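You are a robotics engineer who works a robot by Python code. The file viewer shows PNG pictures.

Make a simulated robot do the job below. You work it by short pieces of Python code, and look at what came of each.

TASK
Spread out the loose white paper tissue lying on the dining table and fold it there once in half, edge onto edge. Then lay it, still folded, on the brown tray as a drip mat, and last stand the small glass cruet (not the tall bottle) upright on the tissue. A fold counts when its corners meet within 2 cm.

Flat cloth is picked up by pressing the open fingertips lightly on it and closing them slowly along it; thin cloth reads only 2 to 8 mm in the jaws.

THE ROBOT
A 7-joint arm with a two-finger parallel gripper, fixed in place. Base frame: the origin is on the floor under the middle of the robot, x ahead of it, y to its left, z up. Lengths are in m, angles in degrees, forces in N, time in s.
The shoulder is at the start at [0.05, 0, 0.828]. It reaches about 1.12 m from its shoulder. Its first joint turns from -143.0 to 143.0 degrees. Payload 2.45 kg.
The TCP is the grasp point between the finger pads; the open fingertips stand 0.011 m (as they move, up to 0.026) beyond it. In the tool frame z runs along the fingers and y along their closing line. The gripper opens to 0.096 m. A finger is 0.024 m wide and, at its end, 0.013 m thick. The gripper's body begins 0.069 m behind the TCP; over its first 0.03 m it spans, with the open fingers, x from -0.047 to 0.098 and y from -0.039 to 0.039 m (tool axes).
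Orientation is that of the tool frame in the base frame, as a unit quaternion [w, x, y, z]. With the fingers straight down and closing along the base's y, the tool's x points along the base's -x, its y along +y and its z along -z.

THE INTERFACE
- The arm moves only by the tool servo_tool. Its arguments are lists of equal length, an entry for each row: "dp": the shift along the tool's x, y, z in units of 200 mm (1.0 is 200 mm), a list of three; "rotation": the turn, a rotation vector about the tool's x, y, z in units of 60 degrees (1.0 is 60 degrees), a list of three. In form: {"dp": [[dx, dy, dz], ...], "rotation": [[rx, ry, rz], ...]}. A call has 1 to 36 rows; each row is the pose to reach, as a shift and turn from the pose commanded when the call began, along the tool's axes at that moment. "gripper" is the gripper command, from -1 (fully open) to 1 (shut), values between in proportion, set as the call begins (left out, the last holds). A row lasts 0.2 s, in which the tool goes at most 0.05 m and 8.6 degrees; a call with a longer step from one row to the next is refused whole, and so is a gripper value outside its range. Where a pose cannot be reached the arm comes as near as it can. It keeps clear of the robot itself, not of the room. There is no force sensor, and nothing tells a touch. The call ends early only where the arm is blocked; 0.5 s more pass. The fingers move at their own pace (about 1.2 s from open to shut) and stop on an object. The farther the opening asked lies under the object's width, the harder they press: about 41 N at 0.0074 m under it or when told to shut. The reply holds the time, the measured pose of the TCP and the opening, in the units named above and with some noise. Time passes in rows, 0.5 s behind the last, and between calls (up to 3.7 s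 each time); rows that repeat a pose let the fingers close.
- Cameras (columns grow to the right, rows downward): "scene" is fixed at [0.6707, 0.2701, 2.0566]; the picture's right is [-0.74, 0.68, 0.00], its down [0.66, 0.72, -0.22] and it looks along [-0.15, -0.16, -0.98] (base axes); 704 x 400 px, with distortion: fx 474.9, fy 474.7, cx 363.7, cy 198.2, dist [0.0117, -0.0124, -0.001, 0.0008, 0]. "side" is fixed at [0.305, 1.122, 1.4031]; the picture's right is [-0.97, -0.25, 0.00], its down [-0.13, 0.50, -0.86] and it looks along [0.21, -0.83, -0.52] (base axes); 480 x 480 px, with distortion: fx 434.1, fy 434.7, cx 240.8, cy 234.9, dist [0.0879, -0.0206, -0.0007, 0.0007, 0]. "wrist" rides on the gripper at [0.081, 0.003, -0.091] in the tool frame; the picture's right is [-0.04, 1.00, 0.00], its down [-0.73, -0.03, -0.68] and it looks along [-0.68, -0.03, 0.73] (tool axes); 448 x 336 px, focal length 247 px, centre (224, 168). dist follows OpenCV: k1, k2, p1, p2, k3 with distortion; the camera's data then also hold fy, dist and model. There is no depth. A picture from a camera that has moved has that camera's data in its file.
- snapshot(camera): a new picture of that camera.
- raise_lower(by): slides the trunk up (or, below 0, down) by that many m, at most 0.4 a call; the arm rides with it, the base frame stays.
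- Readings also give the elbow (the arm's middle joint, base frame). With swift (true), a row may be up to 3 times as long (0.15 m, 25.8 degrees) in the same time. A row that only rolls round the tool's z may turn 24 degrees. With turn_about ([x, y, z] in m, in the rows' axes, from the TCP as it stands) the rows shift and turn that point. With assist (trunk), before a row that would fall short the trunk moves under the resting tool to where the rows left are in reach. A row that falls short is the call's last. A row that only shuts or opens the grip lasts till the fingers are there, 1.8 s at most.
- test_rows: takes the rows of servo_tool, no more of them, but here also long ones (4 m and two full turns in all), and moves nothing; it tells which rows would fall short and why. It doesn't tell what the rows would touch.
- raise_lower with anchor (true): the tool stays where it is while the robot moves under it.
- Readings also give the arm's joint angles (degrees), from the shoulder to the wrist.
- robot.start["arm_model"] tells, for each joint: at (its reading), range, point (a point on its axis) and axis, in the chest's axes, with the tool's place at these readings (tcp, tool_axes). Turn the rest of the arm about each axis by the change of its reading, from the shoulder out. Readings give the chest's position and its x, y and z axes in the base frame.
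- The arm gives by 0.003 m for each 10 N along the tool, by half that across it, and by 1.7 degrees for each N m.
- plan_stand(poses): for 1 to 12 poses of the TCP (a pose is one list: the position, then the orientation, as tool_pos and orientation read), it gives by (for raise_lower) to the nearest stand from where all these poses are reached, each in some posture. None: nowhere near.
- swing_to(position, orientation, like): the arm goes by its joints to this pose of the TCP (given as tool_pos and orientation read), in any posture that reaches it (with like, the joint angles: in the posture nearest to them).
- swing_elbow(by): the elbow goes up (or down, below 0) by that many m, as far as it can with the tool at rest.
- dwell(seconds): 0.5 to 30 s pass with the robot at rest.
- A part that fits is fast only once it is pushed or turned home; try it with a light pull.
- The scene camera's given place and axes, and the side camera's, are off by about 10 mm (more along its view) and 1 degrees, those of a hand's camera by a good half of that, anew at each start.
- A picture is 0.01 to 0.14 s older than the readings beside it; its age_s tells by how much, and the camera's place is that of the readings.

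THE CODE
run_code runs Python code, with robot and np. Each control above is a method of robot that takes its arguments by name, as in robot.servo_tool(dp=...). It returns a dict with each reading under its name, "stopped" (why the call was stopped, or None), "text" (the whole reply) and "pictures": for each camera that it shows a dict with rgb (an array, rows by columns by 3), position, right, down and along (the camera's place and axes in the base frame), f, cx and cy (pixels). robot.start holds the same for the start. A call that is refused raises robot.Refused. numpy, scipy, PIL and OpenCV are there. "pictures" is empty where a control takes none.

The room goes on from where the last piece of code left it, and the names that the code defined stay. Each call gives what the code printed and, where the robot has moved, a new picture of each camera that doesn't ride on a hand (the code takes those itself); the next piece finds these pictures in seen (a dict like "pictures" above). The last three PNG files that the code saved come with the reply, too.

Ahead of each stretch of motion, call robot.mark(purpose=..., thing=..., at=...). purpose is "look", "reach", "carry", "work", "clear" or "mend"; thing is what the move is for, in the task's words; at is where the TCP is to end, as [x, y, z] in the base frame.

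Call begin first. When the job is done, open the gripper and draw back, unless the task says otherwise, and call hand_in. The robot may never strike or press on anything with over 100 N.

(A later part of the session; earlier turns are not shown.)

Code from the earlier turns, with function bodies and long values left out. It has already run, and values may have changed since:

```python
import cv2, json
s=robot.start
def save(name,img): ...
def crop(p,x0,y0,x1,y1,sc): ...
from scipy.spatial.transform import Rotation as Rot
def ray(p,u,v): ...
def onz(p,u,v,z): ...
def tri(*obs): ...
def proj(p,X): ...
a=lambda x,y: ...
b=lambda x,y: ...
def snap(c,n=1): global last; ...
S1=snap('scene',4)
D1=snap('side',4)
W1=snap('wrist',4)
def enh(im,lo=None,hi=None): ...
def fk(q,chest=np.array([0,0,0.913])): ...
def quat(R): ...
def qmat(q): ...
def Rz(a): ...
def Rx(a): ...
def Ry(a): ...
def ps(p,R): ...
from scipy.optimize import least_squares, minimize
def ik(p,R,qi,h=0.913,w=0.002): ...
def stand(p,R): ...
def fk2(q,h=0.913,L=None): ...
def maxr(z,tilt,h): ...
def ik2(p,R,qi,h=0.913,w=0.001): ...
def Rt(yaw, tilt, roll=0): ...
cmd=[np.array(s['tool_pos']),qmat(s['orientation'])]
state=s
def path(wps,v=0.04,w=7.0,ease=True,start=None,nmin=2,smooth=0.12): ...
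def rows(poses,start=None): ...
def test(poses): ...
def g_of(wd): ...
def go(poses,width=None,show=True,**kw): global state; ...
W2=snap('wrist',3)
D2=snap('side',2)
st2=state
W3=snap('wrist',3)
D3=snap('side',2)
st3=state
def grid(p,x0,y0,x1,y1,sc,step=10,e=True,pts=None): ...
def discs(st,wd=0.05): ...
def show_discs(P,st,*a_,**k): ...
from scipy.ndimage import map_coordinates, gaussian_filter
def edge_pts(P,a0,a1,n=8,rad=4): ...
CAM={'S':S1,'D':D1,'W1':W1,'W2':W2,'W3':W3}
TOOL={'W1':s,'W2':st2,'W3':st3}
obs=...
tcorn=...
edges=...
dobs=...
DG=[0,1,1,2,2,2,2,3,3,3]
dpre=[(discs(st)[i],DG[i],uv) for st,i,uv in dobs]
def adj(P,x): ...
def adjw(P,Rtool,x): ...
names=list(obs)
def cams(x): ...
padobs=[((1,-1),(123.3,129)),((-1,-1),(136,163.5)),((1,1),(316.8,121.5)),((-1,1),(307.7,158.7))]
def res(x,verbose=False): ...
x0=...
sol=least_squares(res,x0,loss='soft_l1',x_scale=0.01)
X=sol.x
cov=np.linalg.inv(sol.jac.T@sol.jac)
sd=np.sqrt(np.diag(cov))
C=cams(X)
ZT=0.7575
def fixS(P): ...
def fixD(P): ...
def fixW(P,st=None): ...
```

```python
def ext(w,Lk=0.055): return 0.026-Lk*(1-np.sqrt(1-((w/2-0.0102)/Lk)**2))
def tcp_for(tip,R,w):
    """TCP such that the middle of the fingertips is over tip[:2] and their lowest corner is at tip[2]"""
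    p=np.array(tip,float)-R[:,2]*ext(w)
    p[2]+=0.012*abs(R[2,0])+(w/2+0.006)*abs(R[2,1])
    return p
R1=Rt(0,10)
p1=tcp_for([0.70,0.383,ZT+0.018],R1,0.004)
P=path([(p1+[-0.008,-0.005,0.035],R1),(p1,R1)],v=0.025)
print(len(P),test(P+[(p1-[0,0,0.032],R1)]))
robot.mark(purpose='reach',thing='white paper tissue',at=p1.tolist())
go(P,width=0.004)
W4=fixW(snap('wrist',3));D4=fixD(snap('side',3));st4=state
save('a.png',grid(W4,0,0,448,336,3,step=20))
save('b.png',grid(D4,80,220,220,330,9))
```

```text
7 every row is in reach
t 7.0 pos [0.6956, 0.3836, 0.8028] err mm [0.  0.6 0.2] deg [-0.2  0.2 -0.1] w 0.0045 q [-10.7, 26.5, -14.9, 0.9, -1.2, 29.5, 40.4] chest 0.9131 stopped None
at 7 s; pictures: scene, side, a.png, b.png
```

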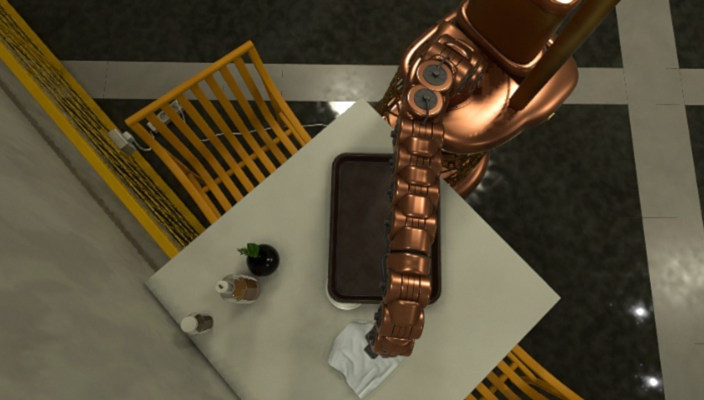

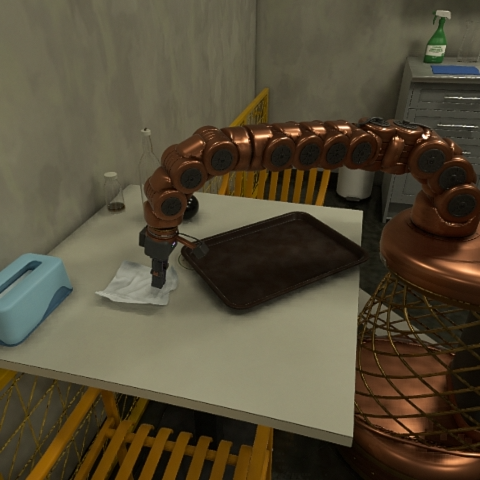

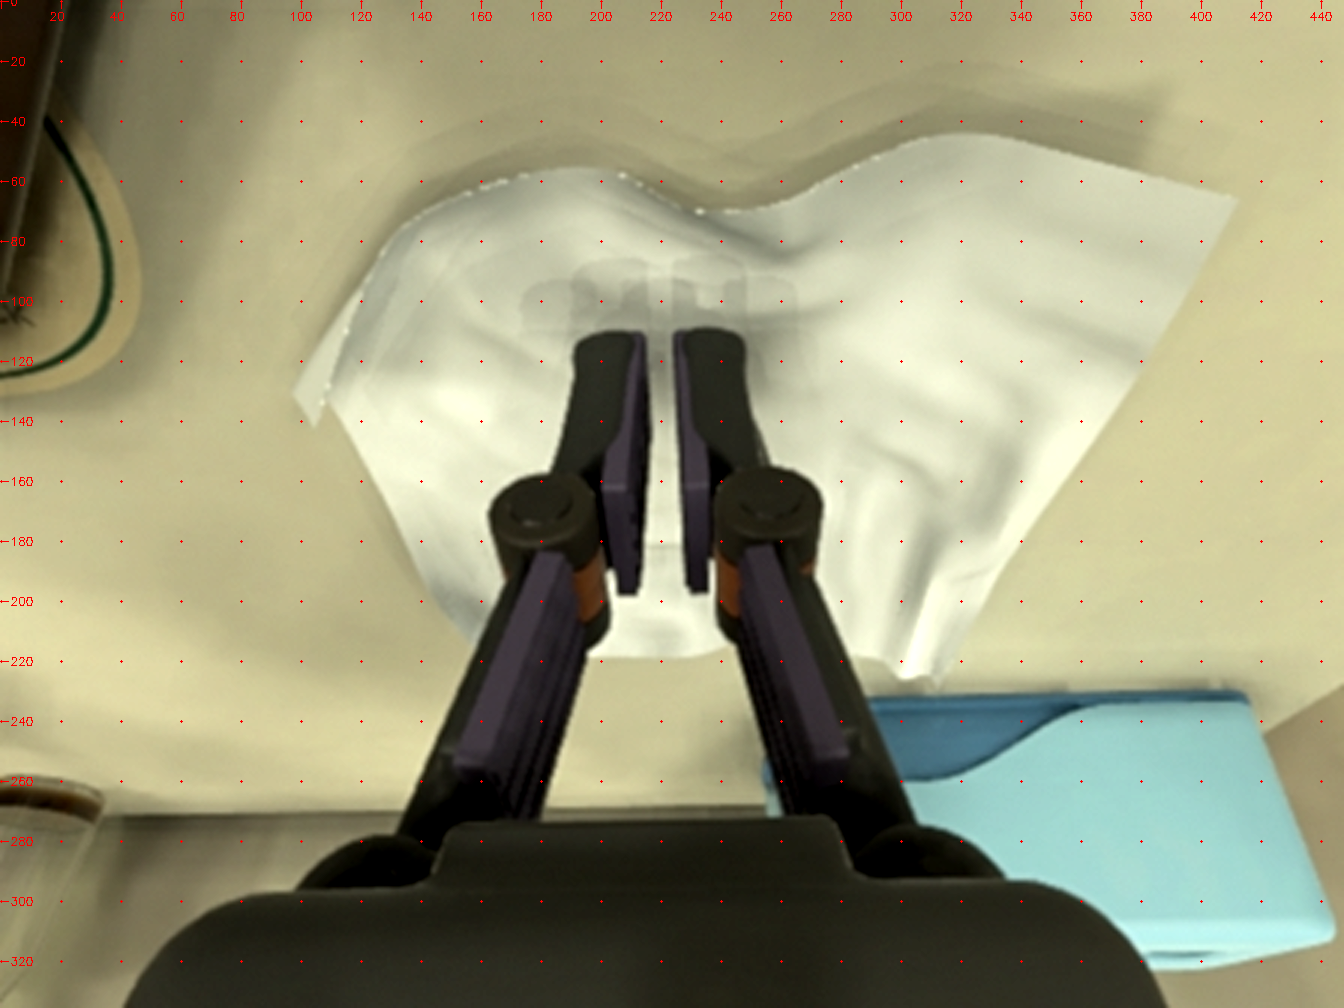

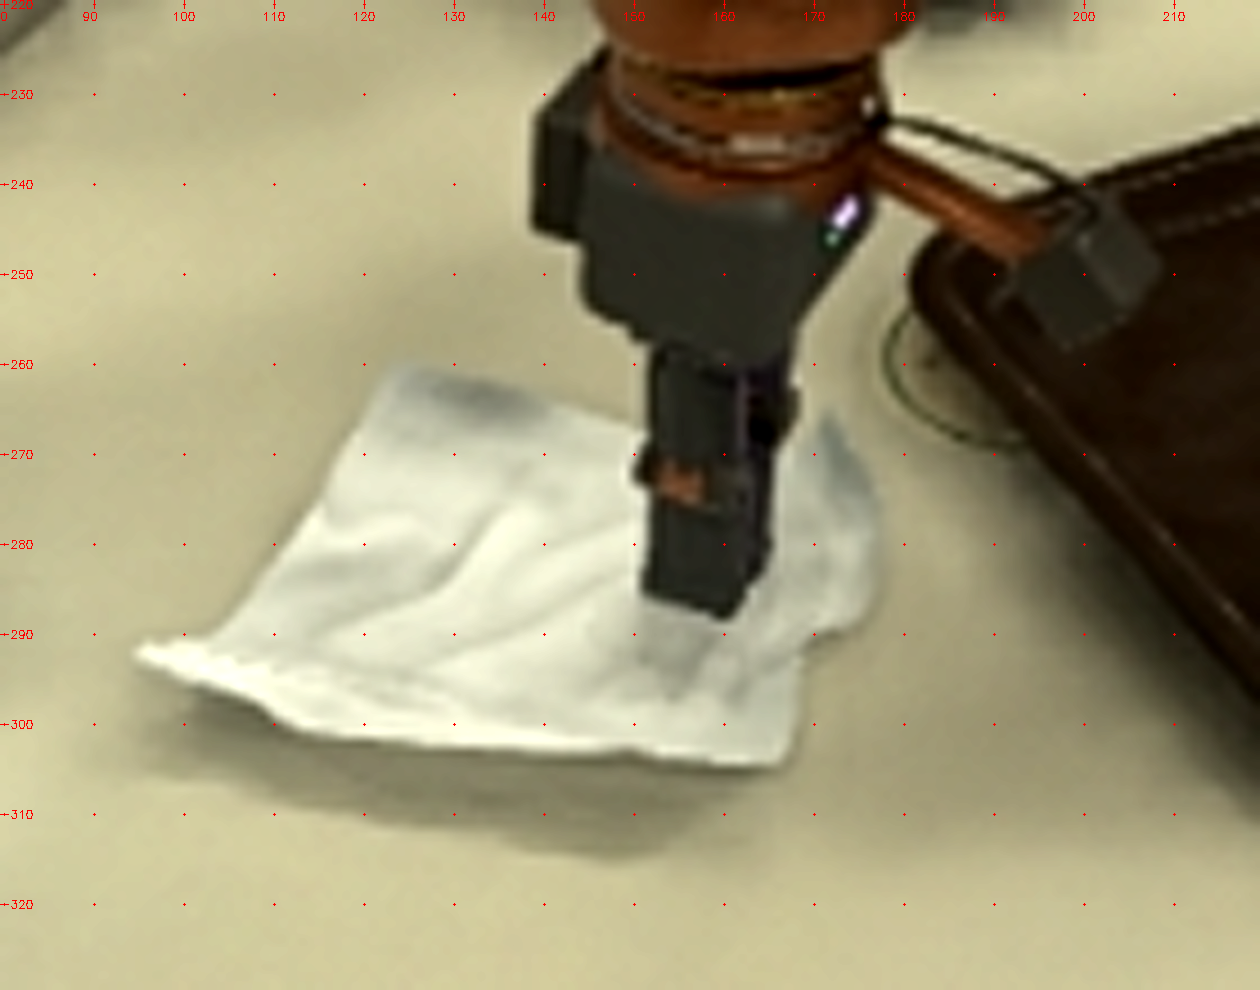

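```python
def tool_hit(P,st,u,v,xt):
    o,r=ray(P,u,v);R=qmat(st['orientation']);o=R.T@(o-st['tool_pos']);r=R.T@r
    return o+r*(xt-o[0])/r[0]
print(tool_hit(W4,st4,214,110.5,0.0118),tool_hit(W4,st4,224,110,0.0118),tool_hit(W4,st4,191,116,0.0118),tool_hit(W4,st4,247.5,114,0.0118))
print('open',tool_hit(C['W3'],st3,123.3,129,0.0118),tool_hit(C['W3'],st3,316.8,121.5,0.0118))
print('B',tri((C['W3'],373,66.6),(W4,412.3,66.2),(C['S'],406.5,354.3)))
print('C',tri((C['W3'],203,108.5),(W4,105,142),(C['D'],171.5,264.7)))
# coaster's green ring seen from three places: best plane height
def ring(P,x0,y0,x1,y1):
    im=P['rgb'][y0:y1,x0:x1].astype(float);m=(im[...,1]-im[...,0]>3)&(im.mean(2)<75)
    v,u=np.nonzero(m);return np.c_[u+x0,v+y0]
rs=[(W4,ring(W4,0,35,45,130)),(C['W3'],ring(C['W3'],122,62,160,112))]
print([len(r) for _,r in rs])
for z in [0.752,0.755,0.758,0.761,0.764]:
    pp=[np.array([onz(P,u,v,z)[:2] for u,v in r]) for P,r in rs];al=np.vstack(pp)
    f=least_squares(lambda c:np.linalg.norm(al-c[:2],axis=1)-c[2],[0.68,0.22,0.04],loss='soft_l1',f_scale=0.001)
    print(z,f.x,[round(float(np.median(np.linalg.norm(p-f.x[:2],axis=1)-f.x[2]))*1000,2) for p in pp],np.std(f.fun))
# tray
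for nm,(u,v) in dict(t1=(332,153),t2=(440,154),t3=(441,304),t4=(328,303)).items(): print(nm,onz(C['S'],u,v,0.783))
e1=edge_pts(C['W3'],(197,3),(135,92),8);e2=edge_pts(C['W2'],(335,107),(440,33),8);e3=edge_pts(C['S'],(356,304.2),(425,305),8)
for z in [0.775,0.78,0.785,0.79]:
    print(z,[np.round(np.mean([onz(P,u,v,z)[:2]@[0.7071,0.7071] for u,v in e]),4) for P,e in [(C['W3'],e1),(C['W2'],e2),(C['S'],e3)]])
print([onz(C['S'],u,v,0.783) for u,v in e3[[0,-1]]],[onz(C['W3'],u,v,0.783) for u,v in e1[[0,-1]]])
```

```text
[ 0.0118 -0.003   0.0234] [0.0118 0.0024 0.0236] [ 0.0118 -0.0148  0.0185] [0.0118 0.0145 0.0187]
open [ 0.0118 -0.0481  0.0103] [0.0118 0.0483 0.0115]
B (array([0.658 , 0.464 , 0.7888]), [0.0004531342604939664, 0.0014853215745558633, 0.001348895289683826])
C (array([0.6877, 0.3289, 0.7964]), [0.0015730823161855517, 0.0024748428232730024, 0.0013963386735292153])
[264, 0]
Traceback (most recent call last):
  File "code17", line 16, in <module>
    pp=[np.array([onz(P,u,v,z)[:2] for u,v in r]) for P,r in rs];al=np.vstack(pp)
                                                                    ~~~~~~~~~^^^^
ValueError: all the input array dimensions except for the concatenation axis must match exactly, but along dimension 1, the array at index 0 has size 2 and the array at index 1 has size 0
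at 7 s; pictures: none, as the robot has not moved
```

```python
def ring(P,x0,y0,x1,y1,th):
    im=P['rgb'][y0:y1,x0:x1].astype(float);m=(im[...,1]-im[...,0]>th)&(im.mean(2)<80)
    v,u=np.nonzero(m);return np.c_[u+x0,v+y0]
rs=[(W4,ring(W4,0,35,45,130,3)),(C['W3'],ring(C['W3'],122,62,160,112,-1))]
print([len(r) for _,r in rs])
for z in [0.752,0.755,0.758,0.761,0.764]:
    pp=[np.array([onz(P,u,v,z)[:2] for u,v in r]) for P,r in rs];al=np.vstack(pp)
    f=least_squares(lambda c:np.linalg.norm(al-c[:2],axis=1)-c[2],[0.68,0.22,0.04],loss='soft_l1',f_scale=0.001)
    print(z,f.x,[round(float(np.median(np.linalg.norm(p-f.x[:2],axis=1)-f.x[2]))*1000,2) for p in pp],np.std(f.fun))
for nm,(u,v) in dict(t1=(332,153),t2=(440,154),t3=(441,304),t4=(328,303)).items(): print(nm,onz(C['S'],u,v,0.783))
e1=edge_pts(C['W3'],(197,3),(135,92),8);e2=edge_pts(C['W2'],(335,107),(440,33),8);e3=edge_pts(C['S'],(356,304.2),(425,305),8)
for z in [0.775,0.78,0.785,0.79]:
    print(z,[np.round(np.mean([onz(P,u,v,z)[:2]@[0.68,0.733] for u,v in e]),4) for P,e in [(C['W3'],e1),(C['W2'],e2),(C['S'],e3)]])
print([onz(C['S'],u,v,0.783) for u,v in e3[[0,-1]]],[onz(C['W3'],u,v,0.783) for u,v in e1[[0,-1]]])
e4=edge_pts(W4,(427,239),(445,229),4)
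print([onz(W4,u,v,ZT) for u,v in e4])
```

```text
[264, 53]
0.752 [0.6594 0.2233 0.0562] [-0.22, 2.81] 0.001334686822874683
0.755 [0.658  0.2269 0.0551] [-0.18, 1.48] 0.0008846219525814152
0.758 [0.6562 0.23   0.0544] [-0.07, 0.4] 0.0005434060625138427
0.761 [0.6545 0.2329 0.054 ] [0.09, -0.6] 0.000539327683515092
0.764 [0.6529 0.2361 0.0531] [0.2, -1.78] 0.000867554744363654
t1 [ 0.4333 -0.0712  0.783 ]
t2 [0.209  0.1387 0.783 ]
t3 [0.5013 0.4365 0.783 ]
t4 [0.7195 0.2311 0.783 ]
0.775 [np.float64(0.6596), np.float64(0.6616), np.float64(0.6606)]
0.78 [np.float64(0.6591), np.float64(0.6576), np.float64(0.6606)]
0.785 [np.float64(0.6586), np.float64(0.6536), np.float64(0.6606)]
0.79 [np.float64(0.6581), np.float64(0.6495), np.float64(0.6606)]
[array([0.6651, 0.2814, 0.783 ]), array([0.5334, 0.4085, 0.783 ])] [array([0.6121, 0.3319, 0.783 ]), array([0.6759, 0.2706, 0.783 ])]
[array([0.9368, 0.6532, 0.7575]), array([0.9243, 0.6532, 0.7575]), array([0.9121, 0.6528, 0.7575]), array([0.9012, 0.653 , 0.7575])]
at 7 s; pictures: none, as the robot has not moved
```

```python
p2=tcp_for([0.70,0.383,ZT+0.002],R1,0.004)
robot.mark(purpose='work',thing='spread out the white paper tissue',at=p2.tolist())
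go(path([(p2,R1)],v=0.008))
def look(n=2,box=(80,220,220,330)):
    global Wl,Dl,Sl
    Wl=fixW(snap('wrist',n));Dl=fixD(snap('side',n));Sl=fixS(snap('scene',n))
    save('a.png',grid(Wl,0,0,448,336,3,step=20))
    save('b.png',grid(Dl,*box,int(1260/(box[2]-box[0]))))
    return Wl,Dl,Sl
V5=look()
```

```text
t 8.5 pos [0.6948, 0.384, 0.7885] err mm [-0.8  1.   1.9] deg [ 0.  -0.1  0. ] w 0.0045 q [-10.4, 26.4, -15.1, 1.6, -1.1, 28.4, 40.7] chest 0.9131 stopped None
at 9 s; pictures: scene, side, a.png, b.png
```

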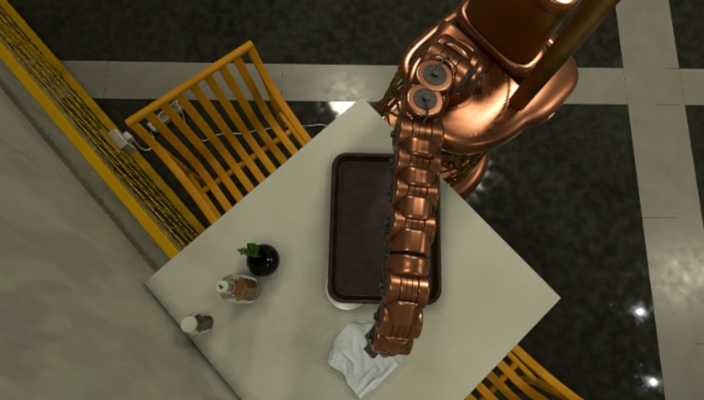

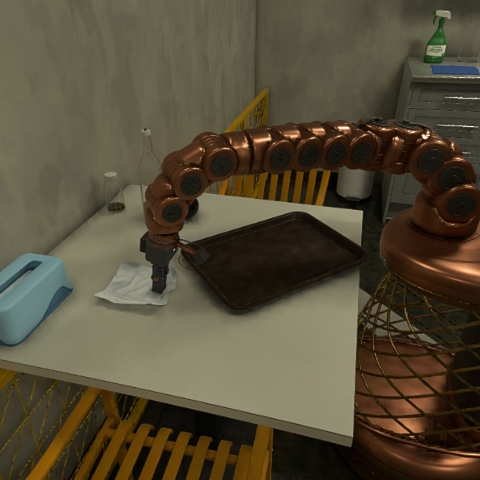

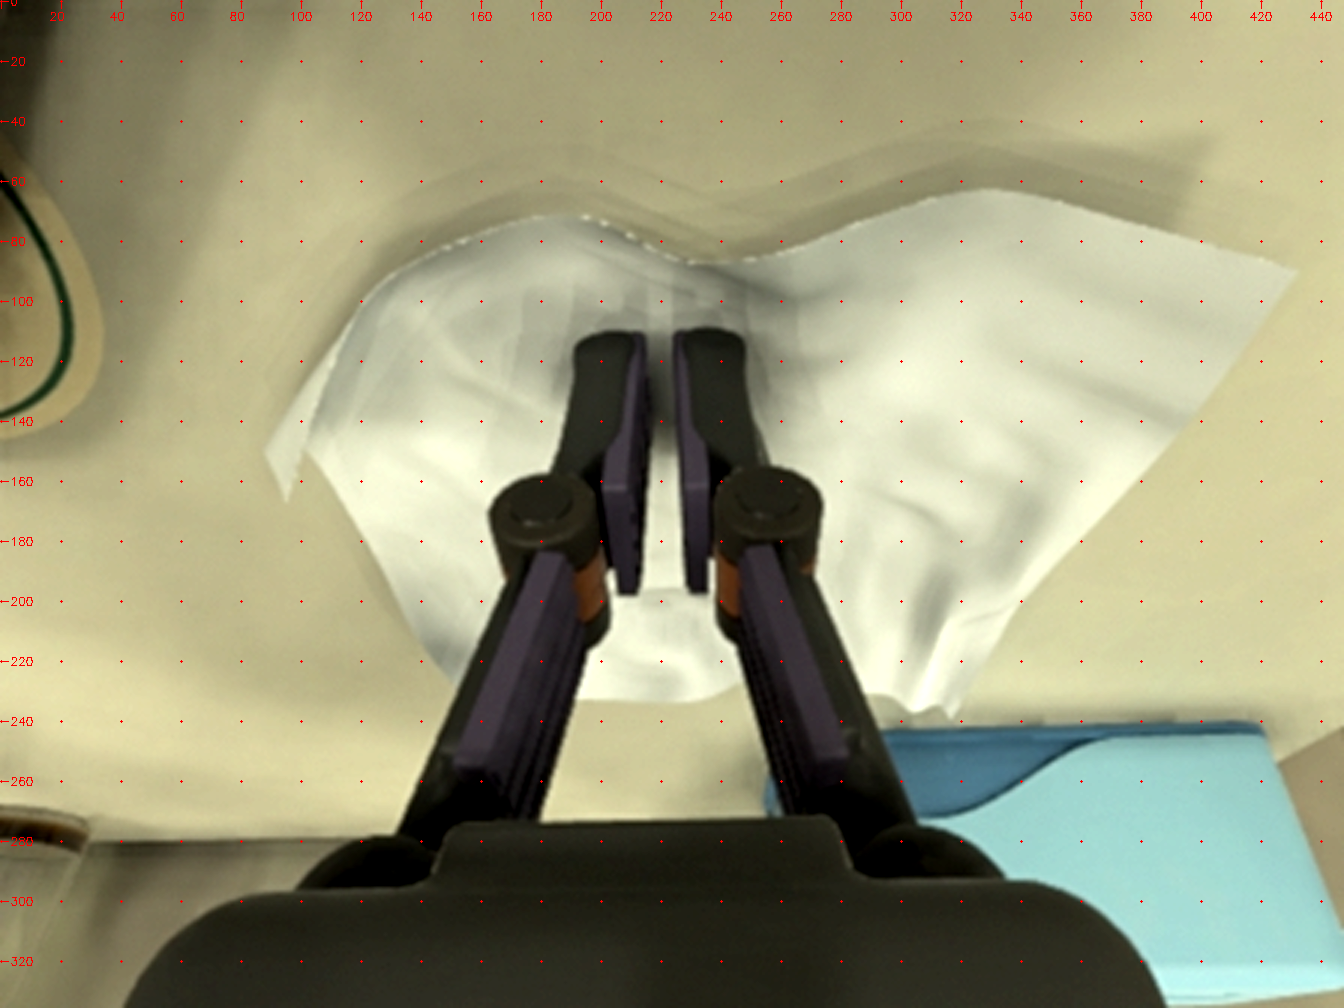

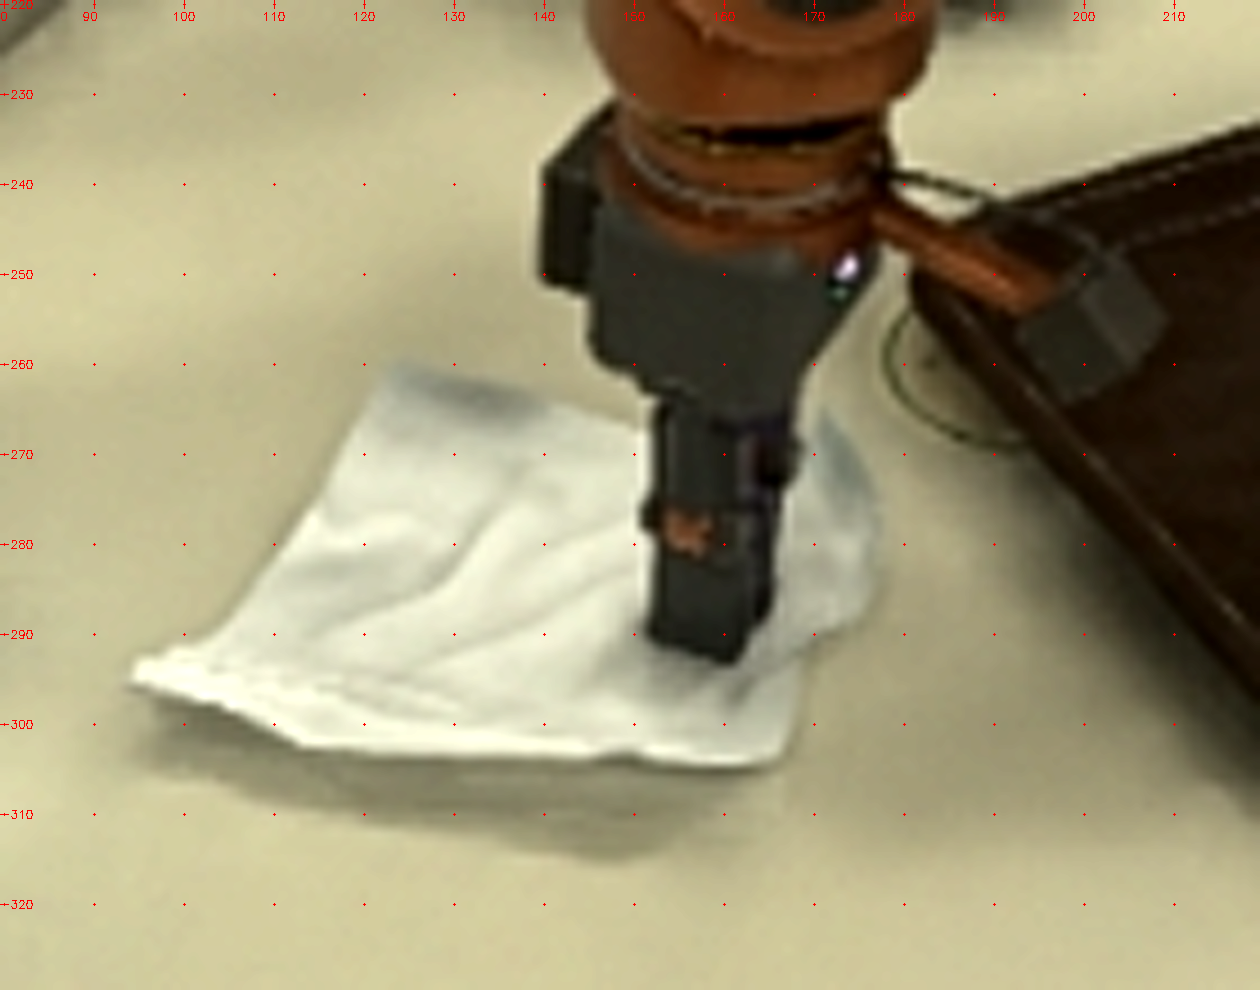

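```python
tip=[0.70,0.383,ZT+0.0035]
robot.mark(purpose='work',thing='spread out the white paper tissue',at=tcp_for(tip,R1,0.09).tolist())
pa=tcp_for(tip,R1,0.02);pb=tcp_for(tip,R1,0.055)
go([(pa,R1),(pa,R1),(pb,R1)],width=0.055)
Wa=fixW(snap('wrist',1))
pc=tcp_for(tip,R1,0.088)
go([(pb,R1),(pb*0.6+pc*0.4,R1),(pc,R1)],width=0.088)
V6=look();st6=state
save('c.png',grid(Wa,0,0,448,336,2,step=20))
```

```text
t 10.0 pos [0.6976, 0.3836, 0.7855] err mm [ 1.6  0.6 -0.4] deg [ 0.   0.  -0.1] w 0.0553 q [-10.5, 26.6, -15.0, 1.5, -1.3, 28.5, 40.6] chest 0.913 stopped None
t 12.0 pos [0.6982, 0.3826, 0.7771] err mm [ 0.7 -0.4 -0.2] deg [ 0.   0.  -0.1] w 0.0883 q [-10.6, 26.8, -15.0, 1.6, -1.7, 28.1, 40.6] chest 0.9131 stopped None
at 12 s; pictures: scene, side, a.png, b.png, c.png
```

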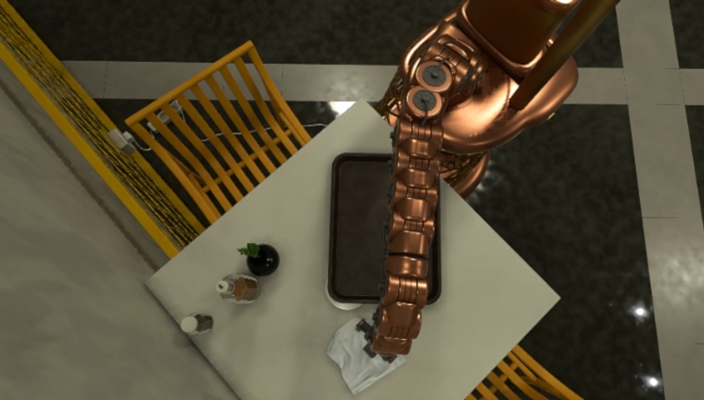

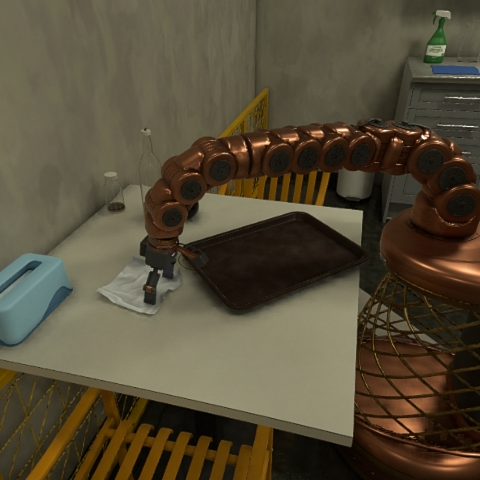

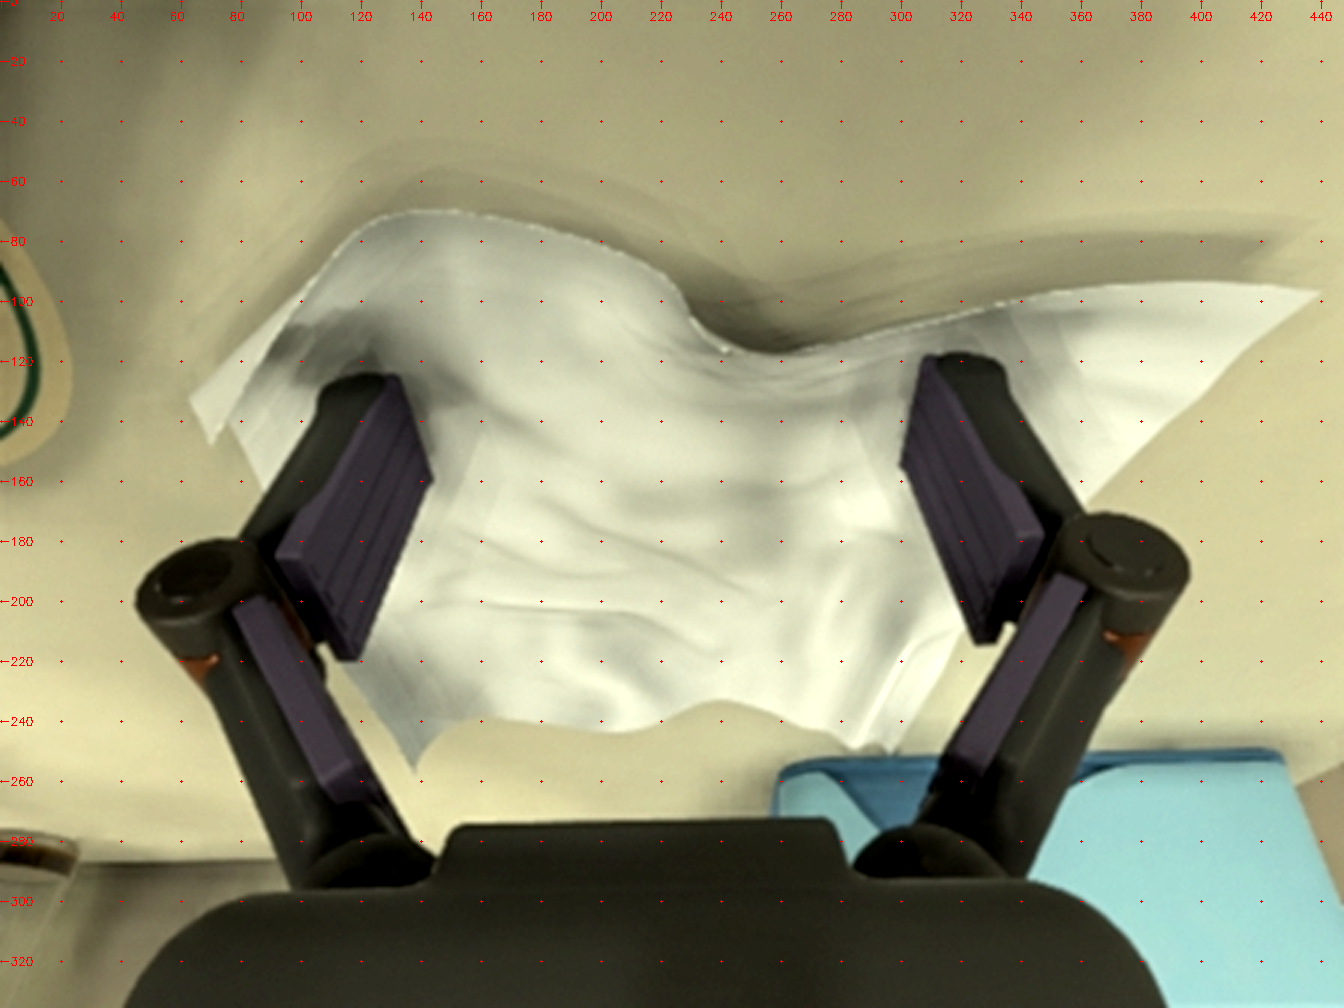

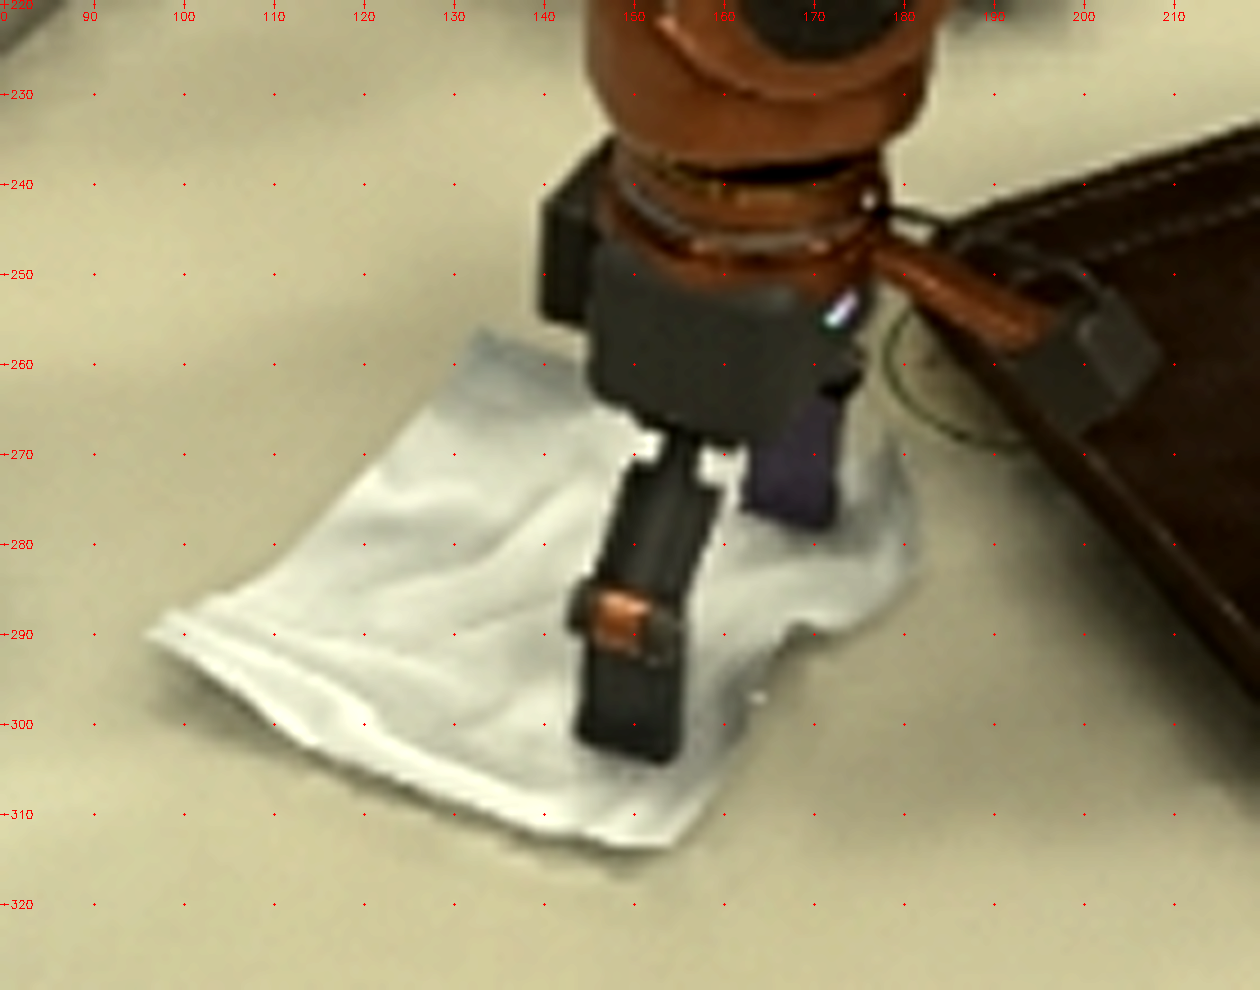

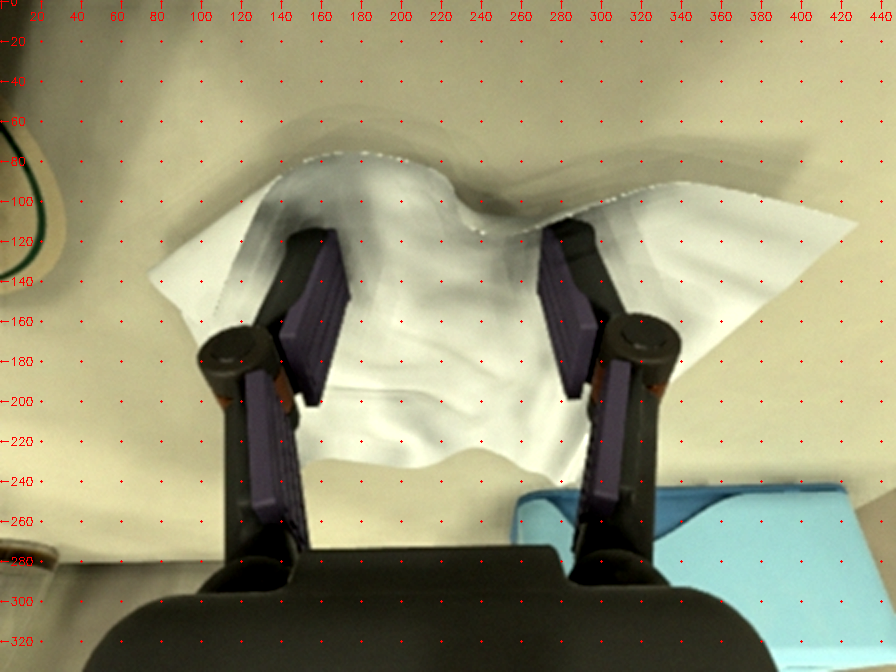

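```python
R2=Rt(-5,18)
p3=np.array([0.715,0.415,0.835])
P=path([(cmd[0]+[0.0,0.002,0.025],R1),(p3,R2)],v=0.025)
print(len(P),test(P))
robot.mark(purpose='reach',thing='left edge of the white paper tissue',at=p3.tolist())
go(P)
V7=look();st7=state
save('c.png',grid(Sl,310,300,430,400,9))
```

```text
5 every row is in reach
t 13.9 pos [0.7144, 0.4164, 0.8349] err mm [-0.6  1.4 -0.1] deg [-0.1  0.   0.2] w 0.0883 q [-16.1, 28.0, -13.8, -2.2, -10.7, 30.8, 47.1] chest 0.9161 stopped None
at 14 s; pictures: scene, side, a.png, b.png, c.png
```

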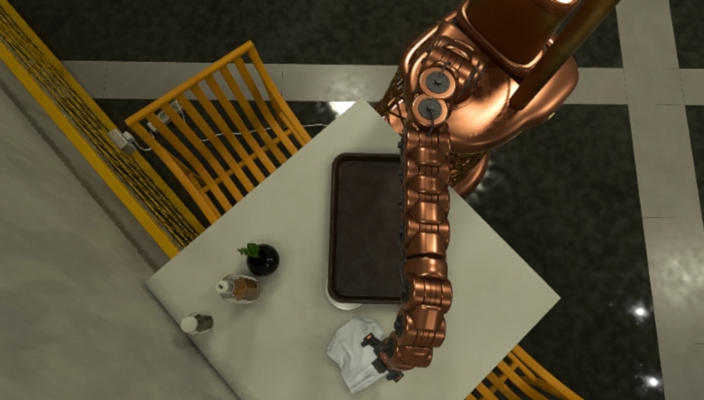

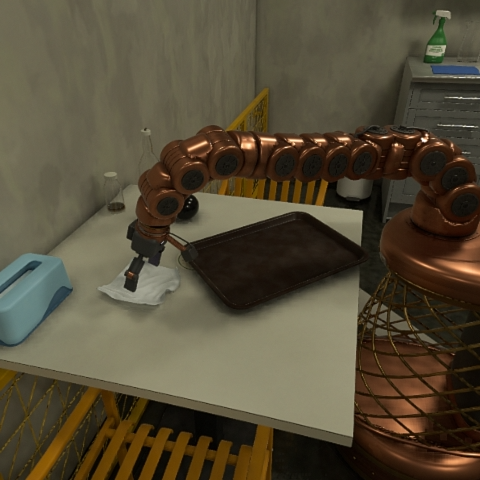

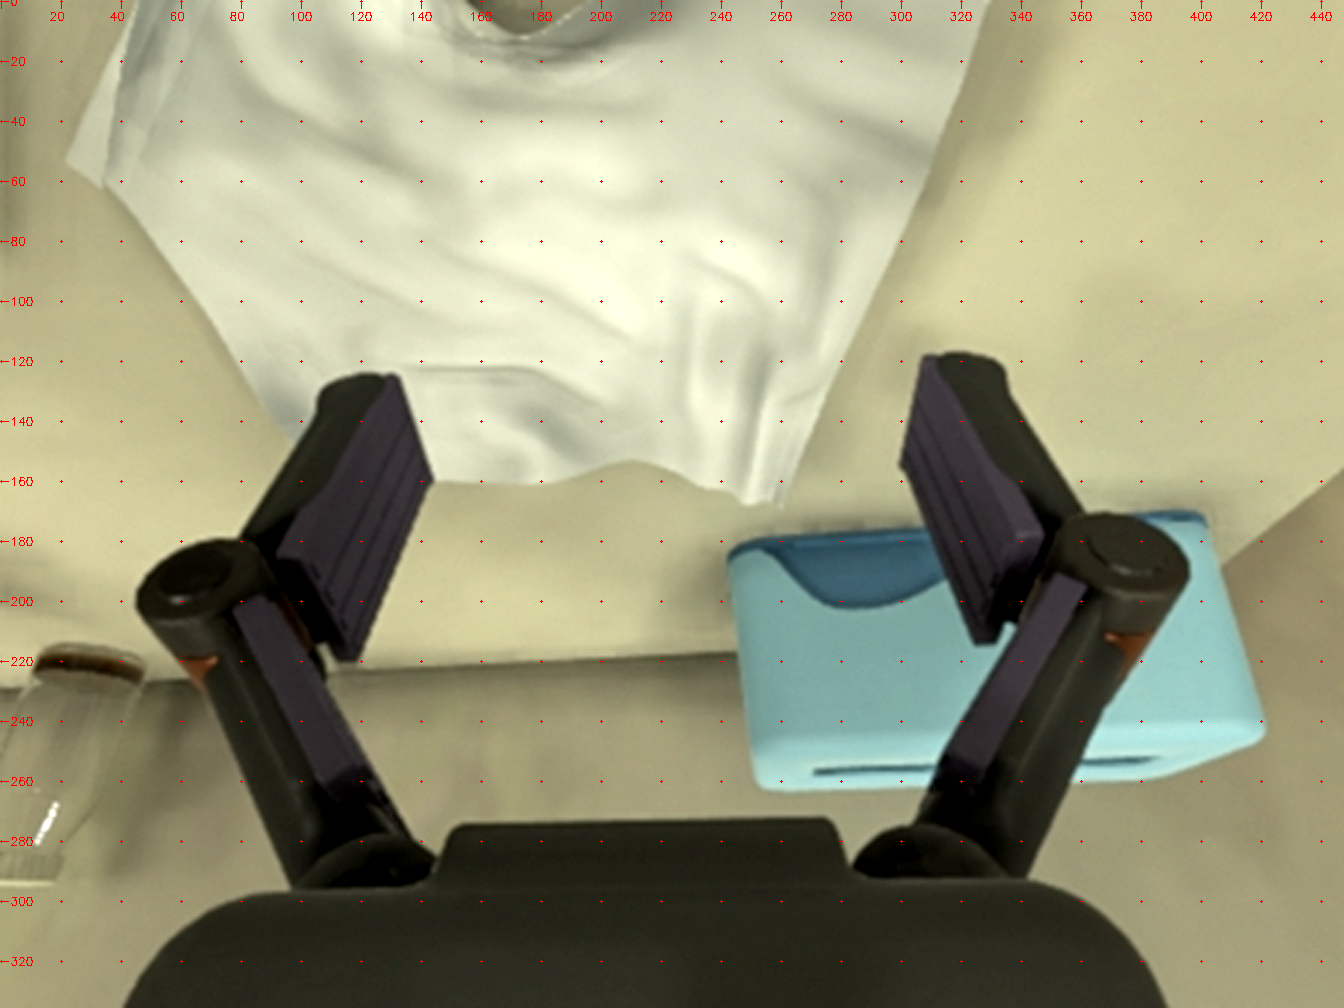

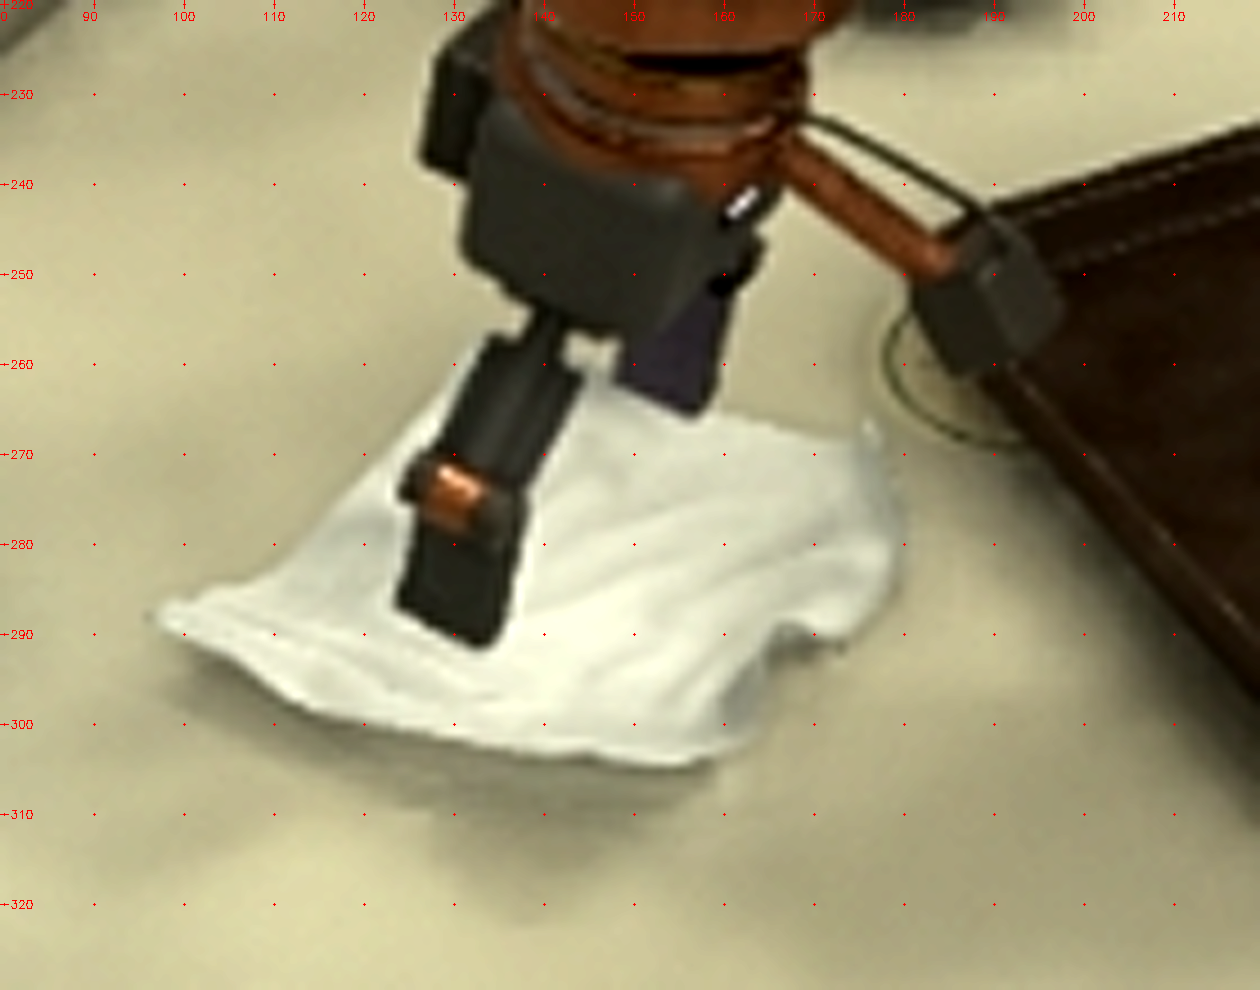

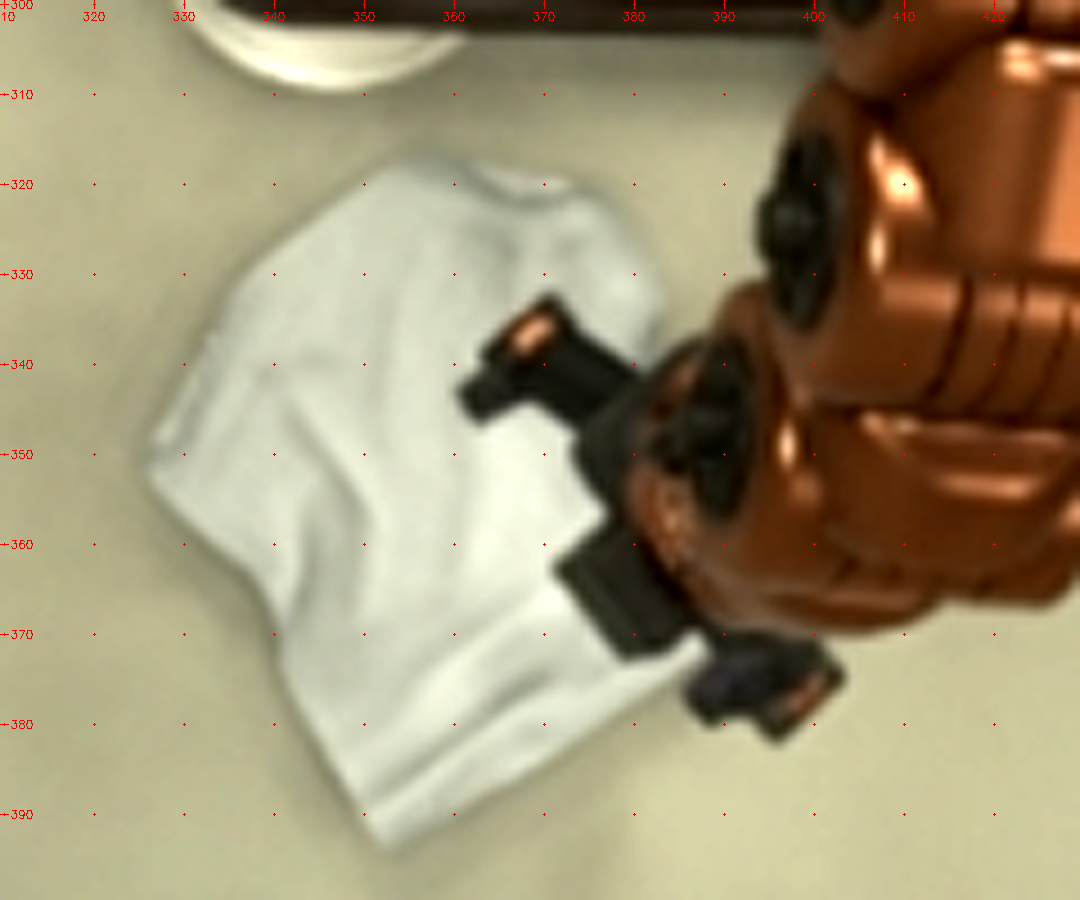

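```python
W7,D7,S7=V7
print('A',tri((S7,352.5,393.5),(D7,96.7,288.3),(W7,260.5,168.5)))
print('C',tri((D7,176,266),(W7,34,63)))
print('D',onz(S7,326,351,0.789))
def curve3d(P1,pts1,P2,poly2,zs=np.arange(0.755,0.82,0.0005)):
    poly2=np.array(poly2,float);dense=np.vstack([np.linspace(poly2[i],poly2[i+1],40) for i in range(len(poly2)-1)])
    for u,v in pts1:
        Xs=np.array([onz(P1,u,v,z) for z in zs]);pp=proj(P2,Xs)
        d=np.linalg.norm(pp[:,None]-dense[None],axis=2).min(1);i=d.argmin();print((u,v),Xs[i],round(d[i],2))
curve3d(W7,[(329.5,0),(320,30),(308,65),(293,98),(277,130),(260.5,168.5)],D7,[(96.7,288.3),(97,290),(104,293),(111,297.5),(120,300.5),(140,303.6),(146,303.5),(153,304.8)])
W6,D6,S6=V6
print('pressed B',tri((W6,440,97),(D6,153.5,313.5)),'A',tri((W6,297,251),(D6,95.5,290)),'D',tri((W6,138,258),(D6,133,256)))
save('a.png',grid(S6,310,300,430,400,9))
```

```text
A (array([0.8242, 0.4412, 0.783 ]), [0.0006067179884788428, 0.0008762460518888718, 0.0008772212237811933])
C (array([0.6785, 0.3294, 0.7948]), [0.002196626260048137, 0.002196626260048187])
D [0.8036 0.3178 0.789 ]
(329.5, 0) [0.6738 0.4684 0.7865] 0.12
(320, 30) [0.6873 0.4674 0.786 ] 0.09
(308, 65) [0.7101 0.4665 0.782 ] 0.1
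(293, 98) [0.7396 0.4625 0.7775] 0.1
(277, 130) [0.779  0.4549 0.7735] 0.13
(260.5, 168.5) [0.8251 0.441  0.7835] 0.7
pressed B (array([0.6711, 0.4757, 0.7693]), [0.00024648077396579297, 0.0002464807739658862]) A (array([0.8256, 0.4453, 0.7805]), [0.0004699738193430033, 0.0004699738193429799]) D (array([0.7977, 0.3143, 0.793 ]), [0.0005107721339373493, 0.0005107721339374289])
at 14 s; pictures: a.png
```

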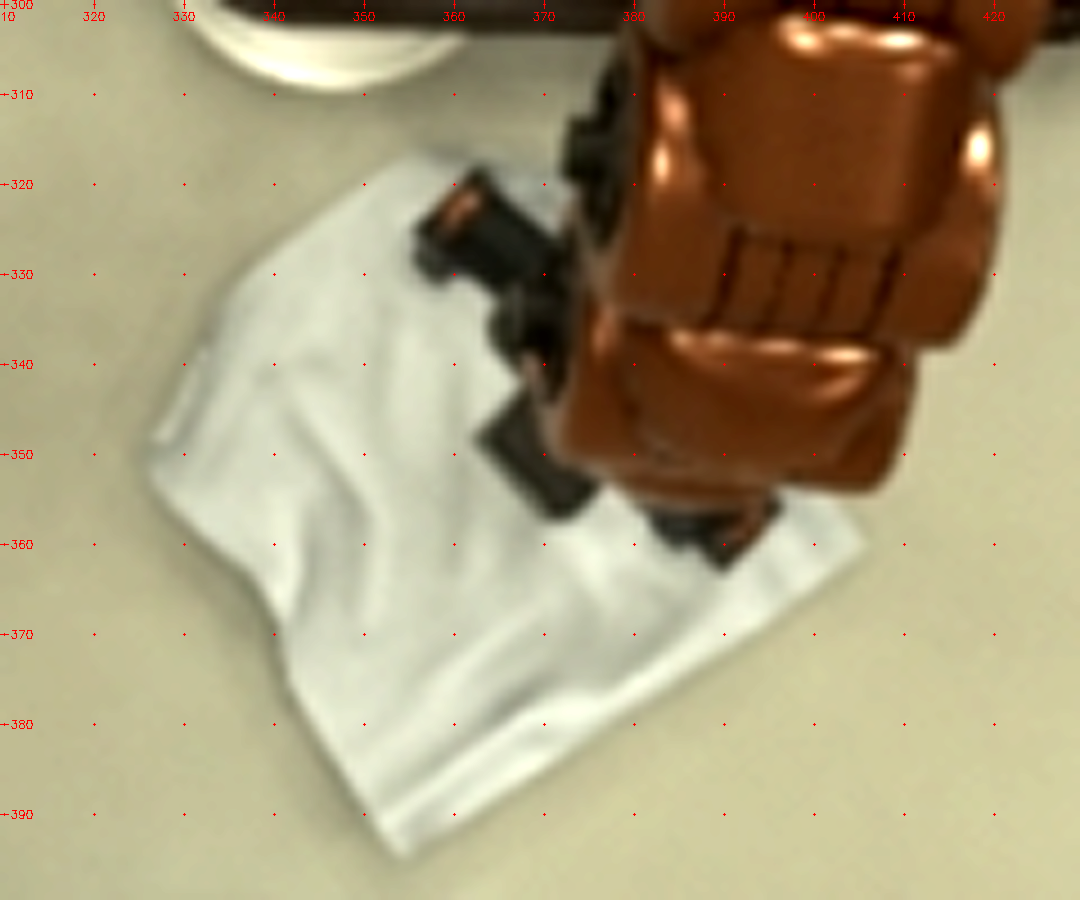

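```python
def ortho(P,z,x0,x1,y0,y1,ppm=4500,pts=()):
    # top view: up = +x, left = +y
    xs=np.arange(x1,x0,-1/ppm);ys=np.arange(y1,y0,-1/ppm)
    XX,YY=np.meshgrid(xs,ys,indexing='ij');Q=np.c_[XX.ravel(),YY.ravel(),np.full(XX.size,z)]-P['position']
    c=np.stack([Q@P['right'],Q@P['down'],Q@P['along']],1);xn=c[:,0]/c[:,2];yn=c[:,1]/c[:,2]
    k=P.get('dist',np.zeros(5));r2=xn*xn+yn*yn;f=1+k[0]*r2+k[1]*r2*r2
    u=(xn*f+2*k[2]*xn*yn+k[3]*(r2+2*xn*xn))*P['f']+P['cx'];v=(yn*f+k[2]*(r2+2*yn*yn)+2*k[3]*xn*yn)*P.get('fy',P['f'])+P['cy']
    im=cv2.remap(P['rgb'],u.reshape(XX.shape).astype(np.float32),v.reshape(XX.shape).astype(np.float32),cv2.INTER_CUBIC)
    im=enh(im).copy()
    for x in np.arange(np.ceil(x0*50)/50,x1,0.02):
        r=int((x1-x)*ppm);cv2.putText(im,'%.2f'%x,(2,r+4),0,0.4,(255,0,0),1)
        for y in np.arange(np.ceil(y0*50)/50,y1,0.02): cv2.circle(im,(int((y1-y)*ppm),r),1,(255,0,0),-1)
    for y in np.arange(np.ceil(y0*50)/50,y1,0.02): cv2.putText(im,'%.2f'%y,(int((y1-y)*ppm)-14,12),0,0.4,(255,0,0),1)
    for p in pts: cv2.drawMarker(im,(int((y1-p[1])*ppm),int((x1-p[0])*ppm)),(0,120,255),cv2.MARKER_CROSS,12,1)
    return im
save('a.png',ortho(S7,0.763,0.62,0.85,0.26,0.50))
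save('b.png',ortho(W7,0.763,0.62,0.85,0.26,0.50))
save('c.png',ortho(C['S'],0.763,0.62,0.85,0.26,0.50))
```

```text
at 14 s; pictures: a.png, b.png, c.png
```

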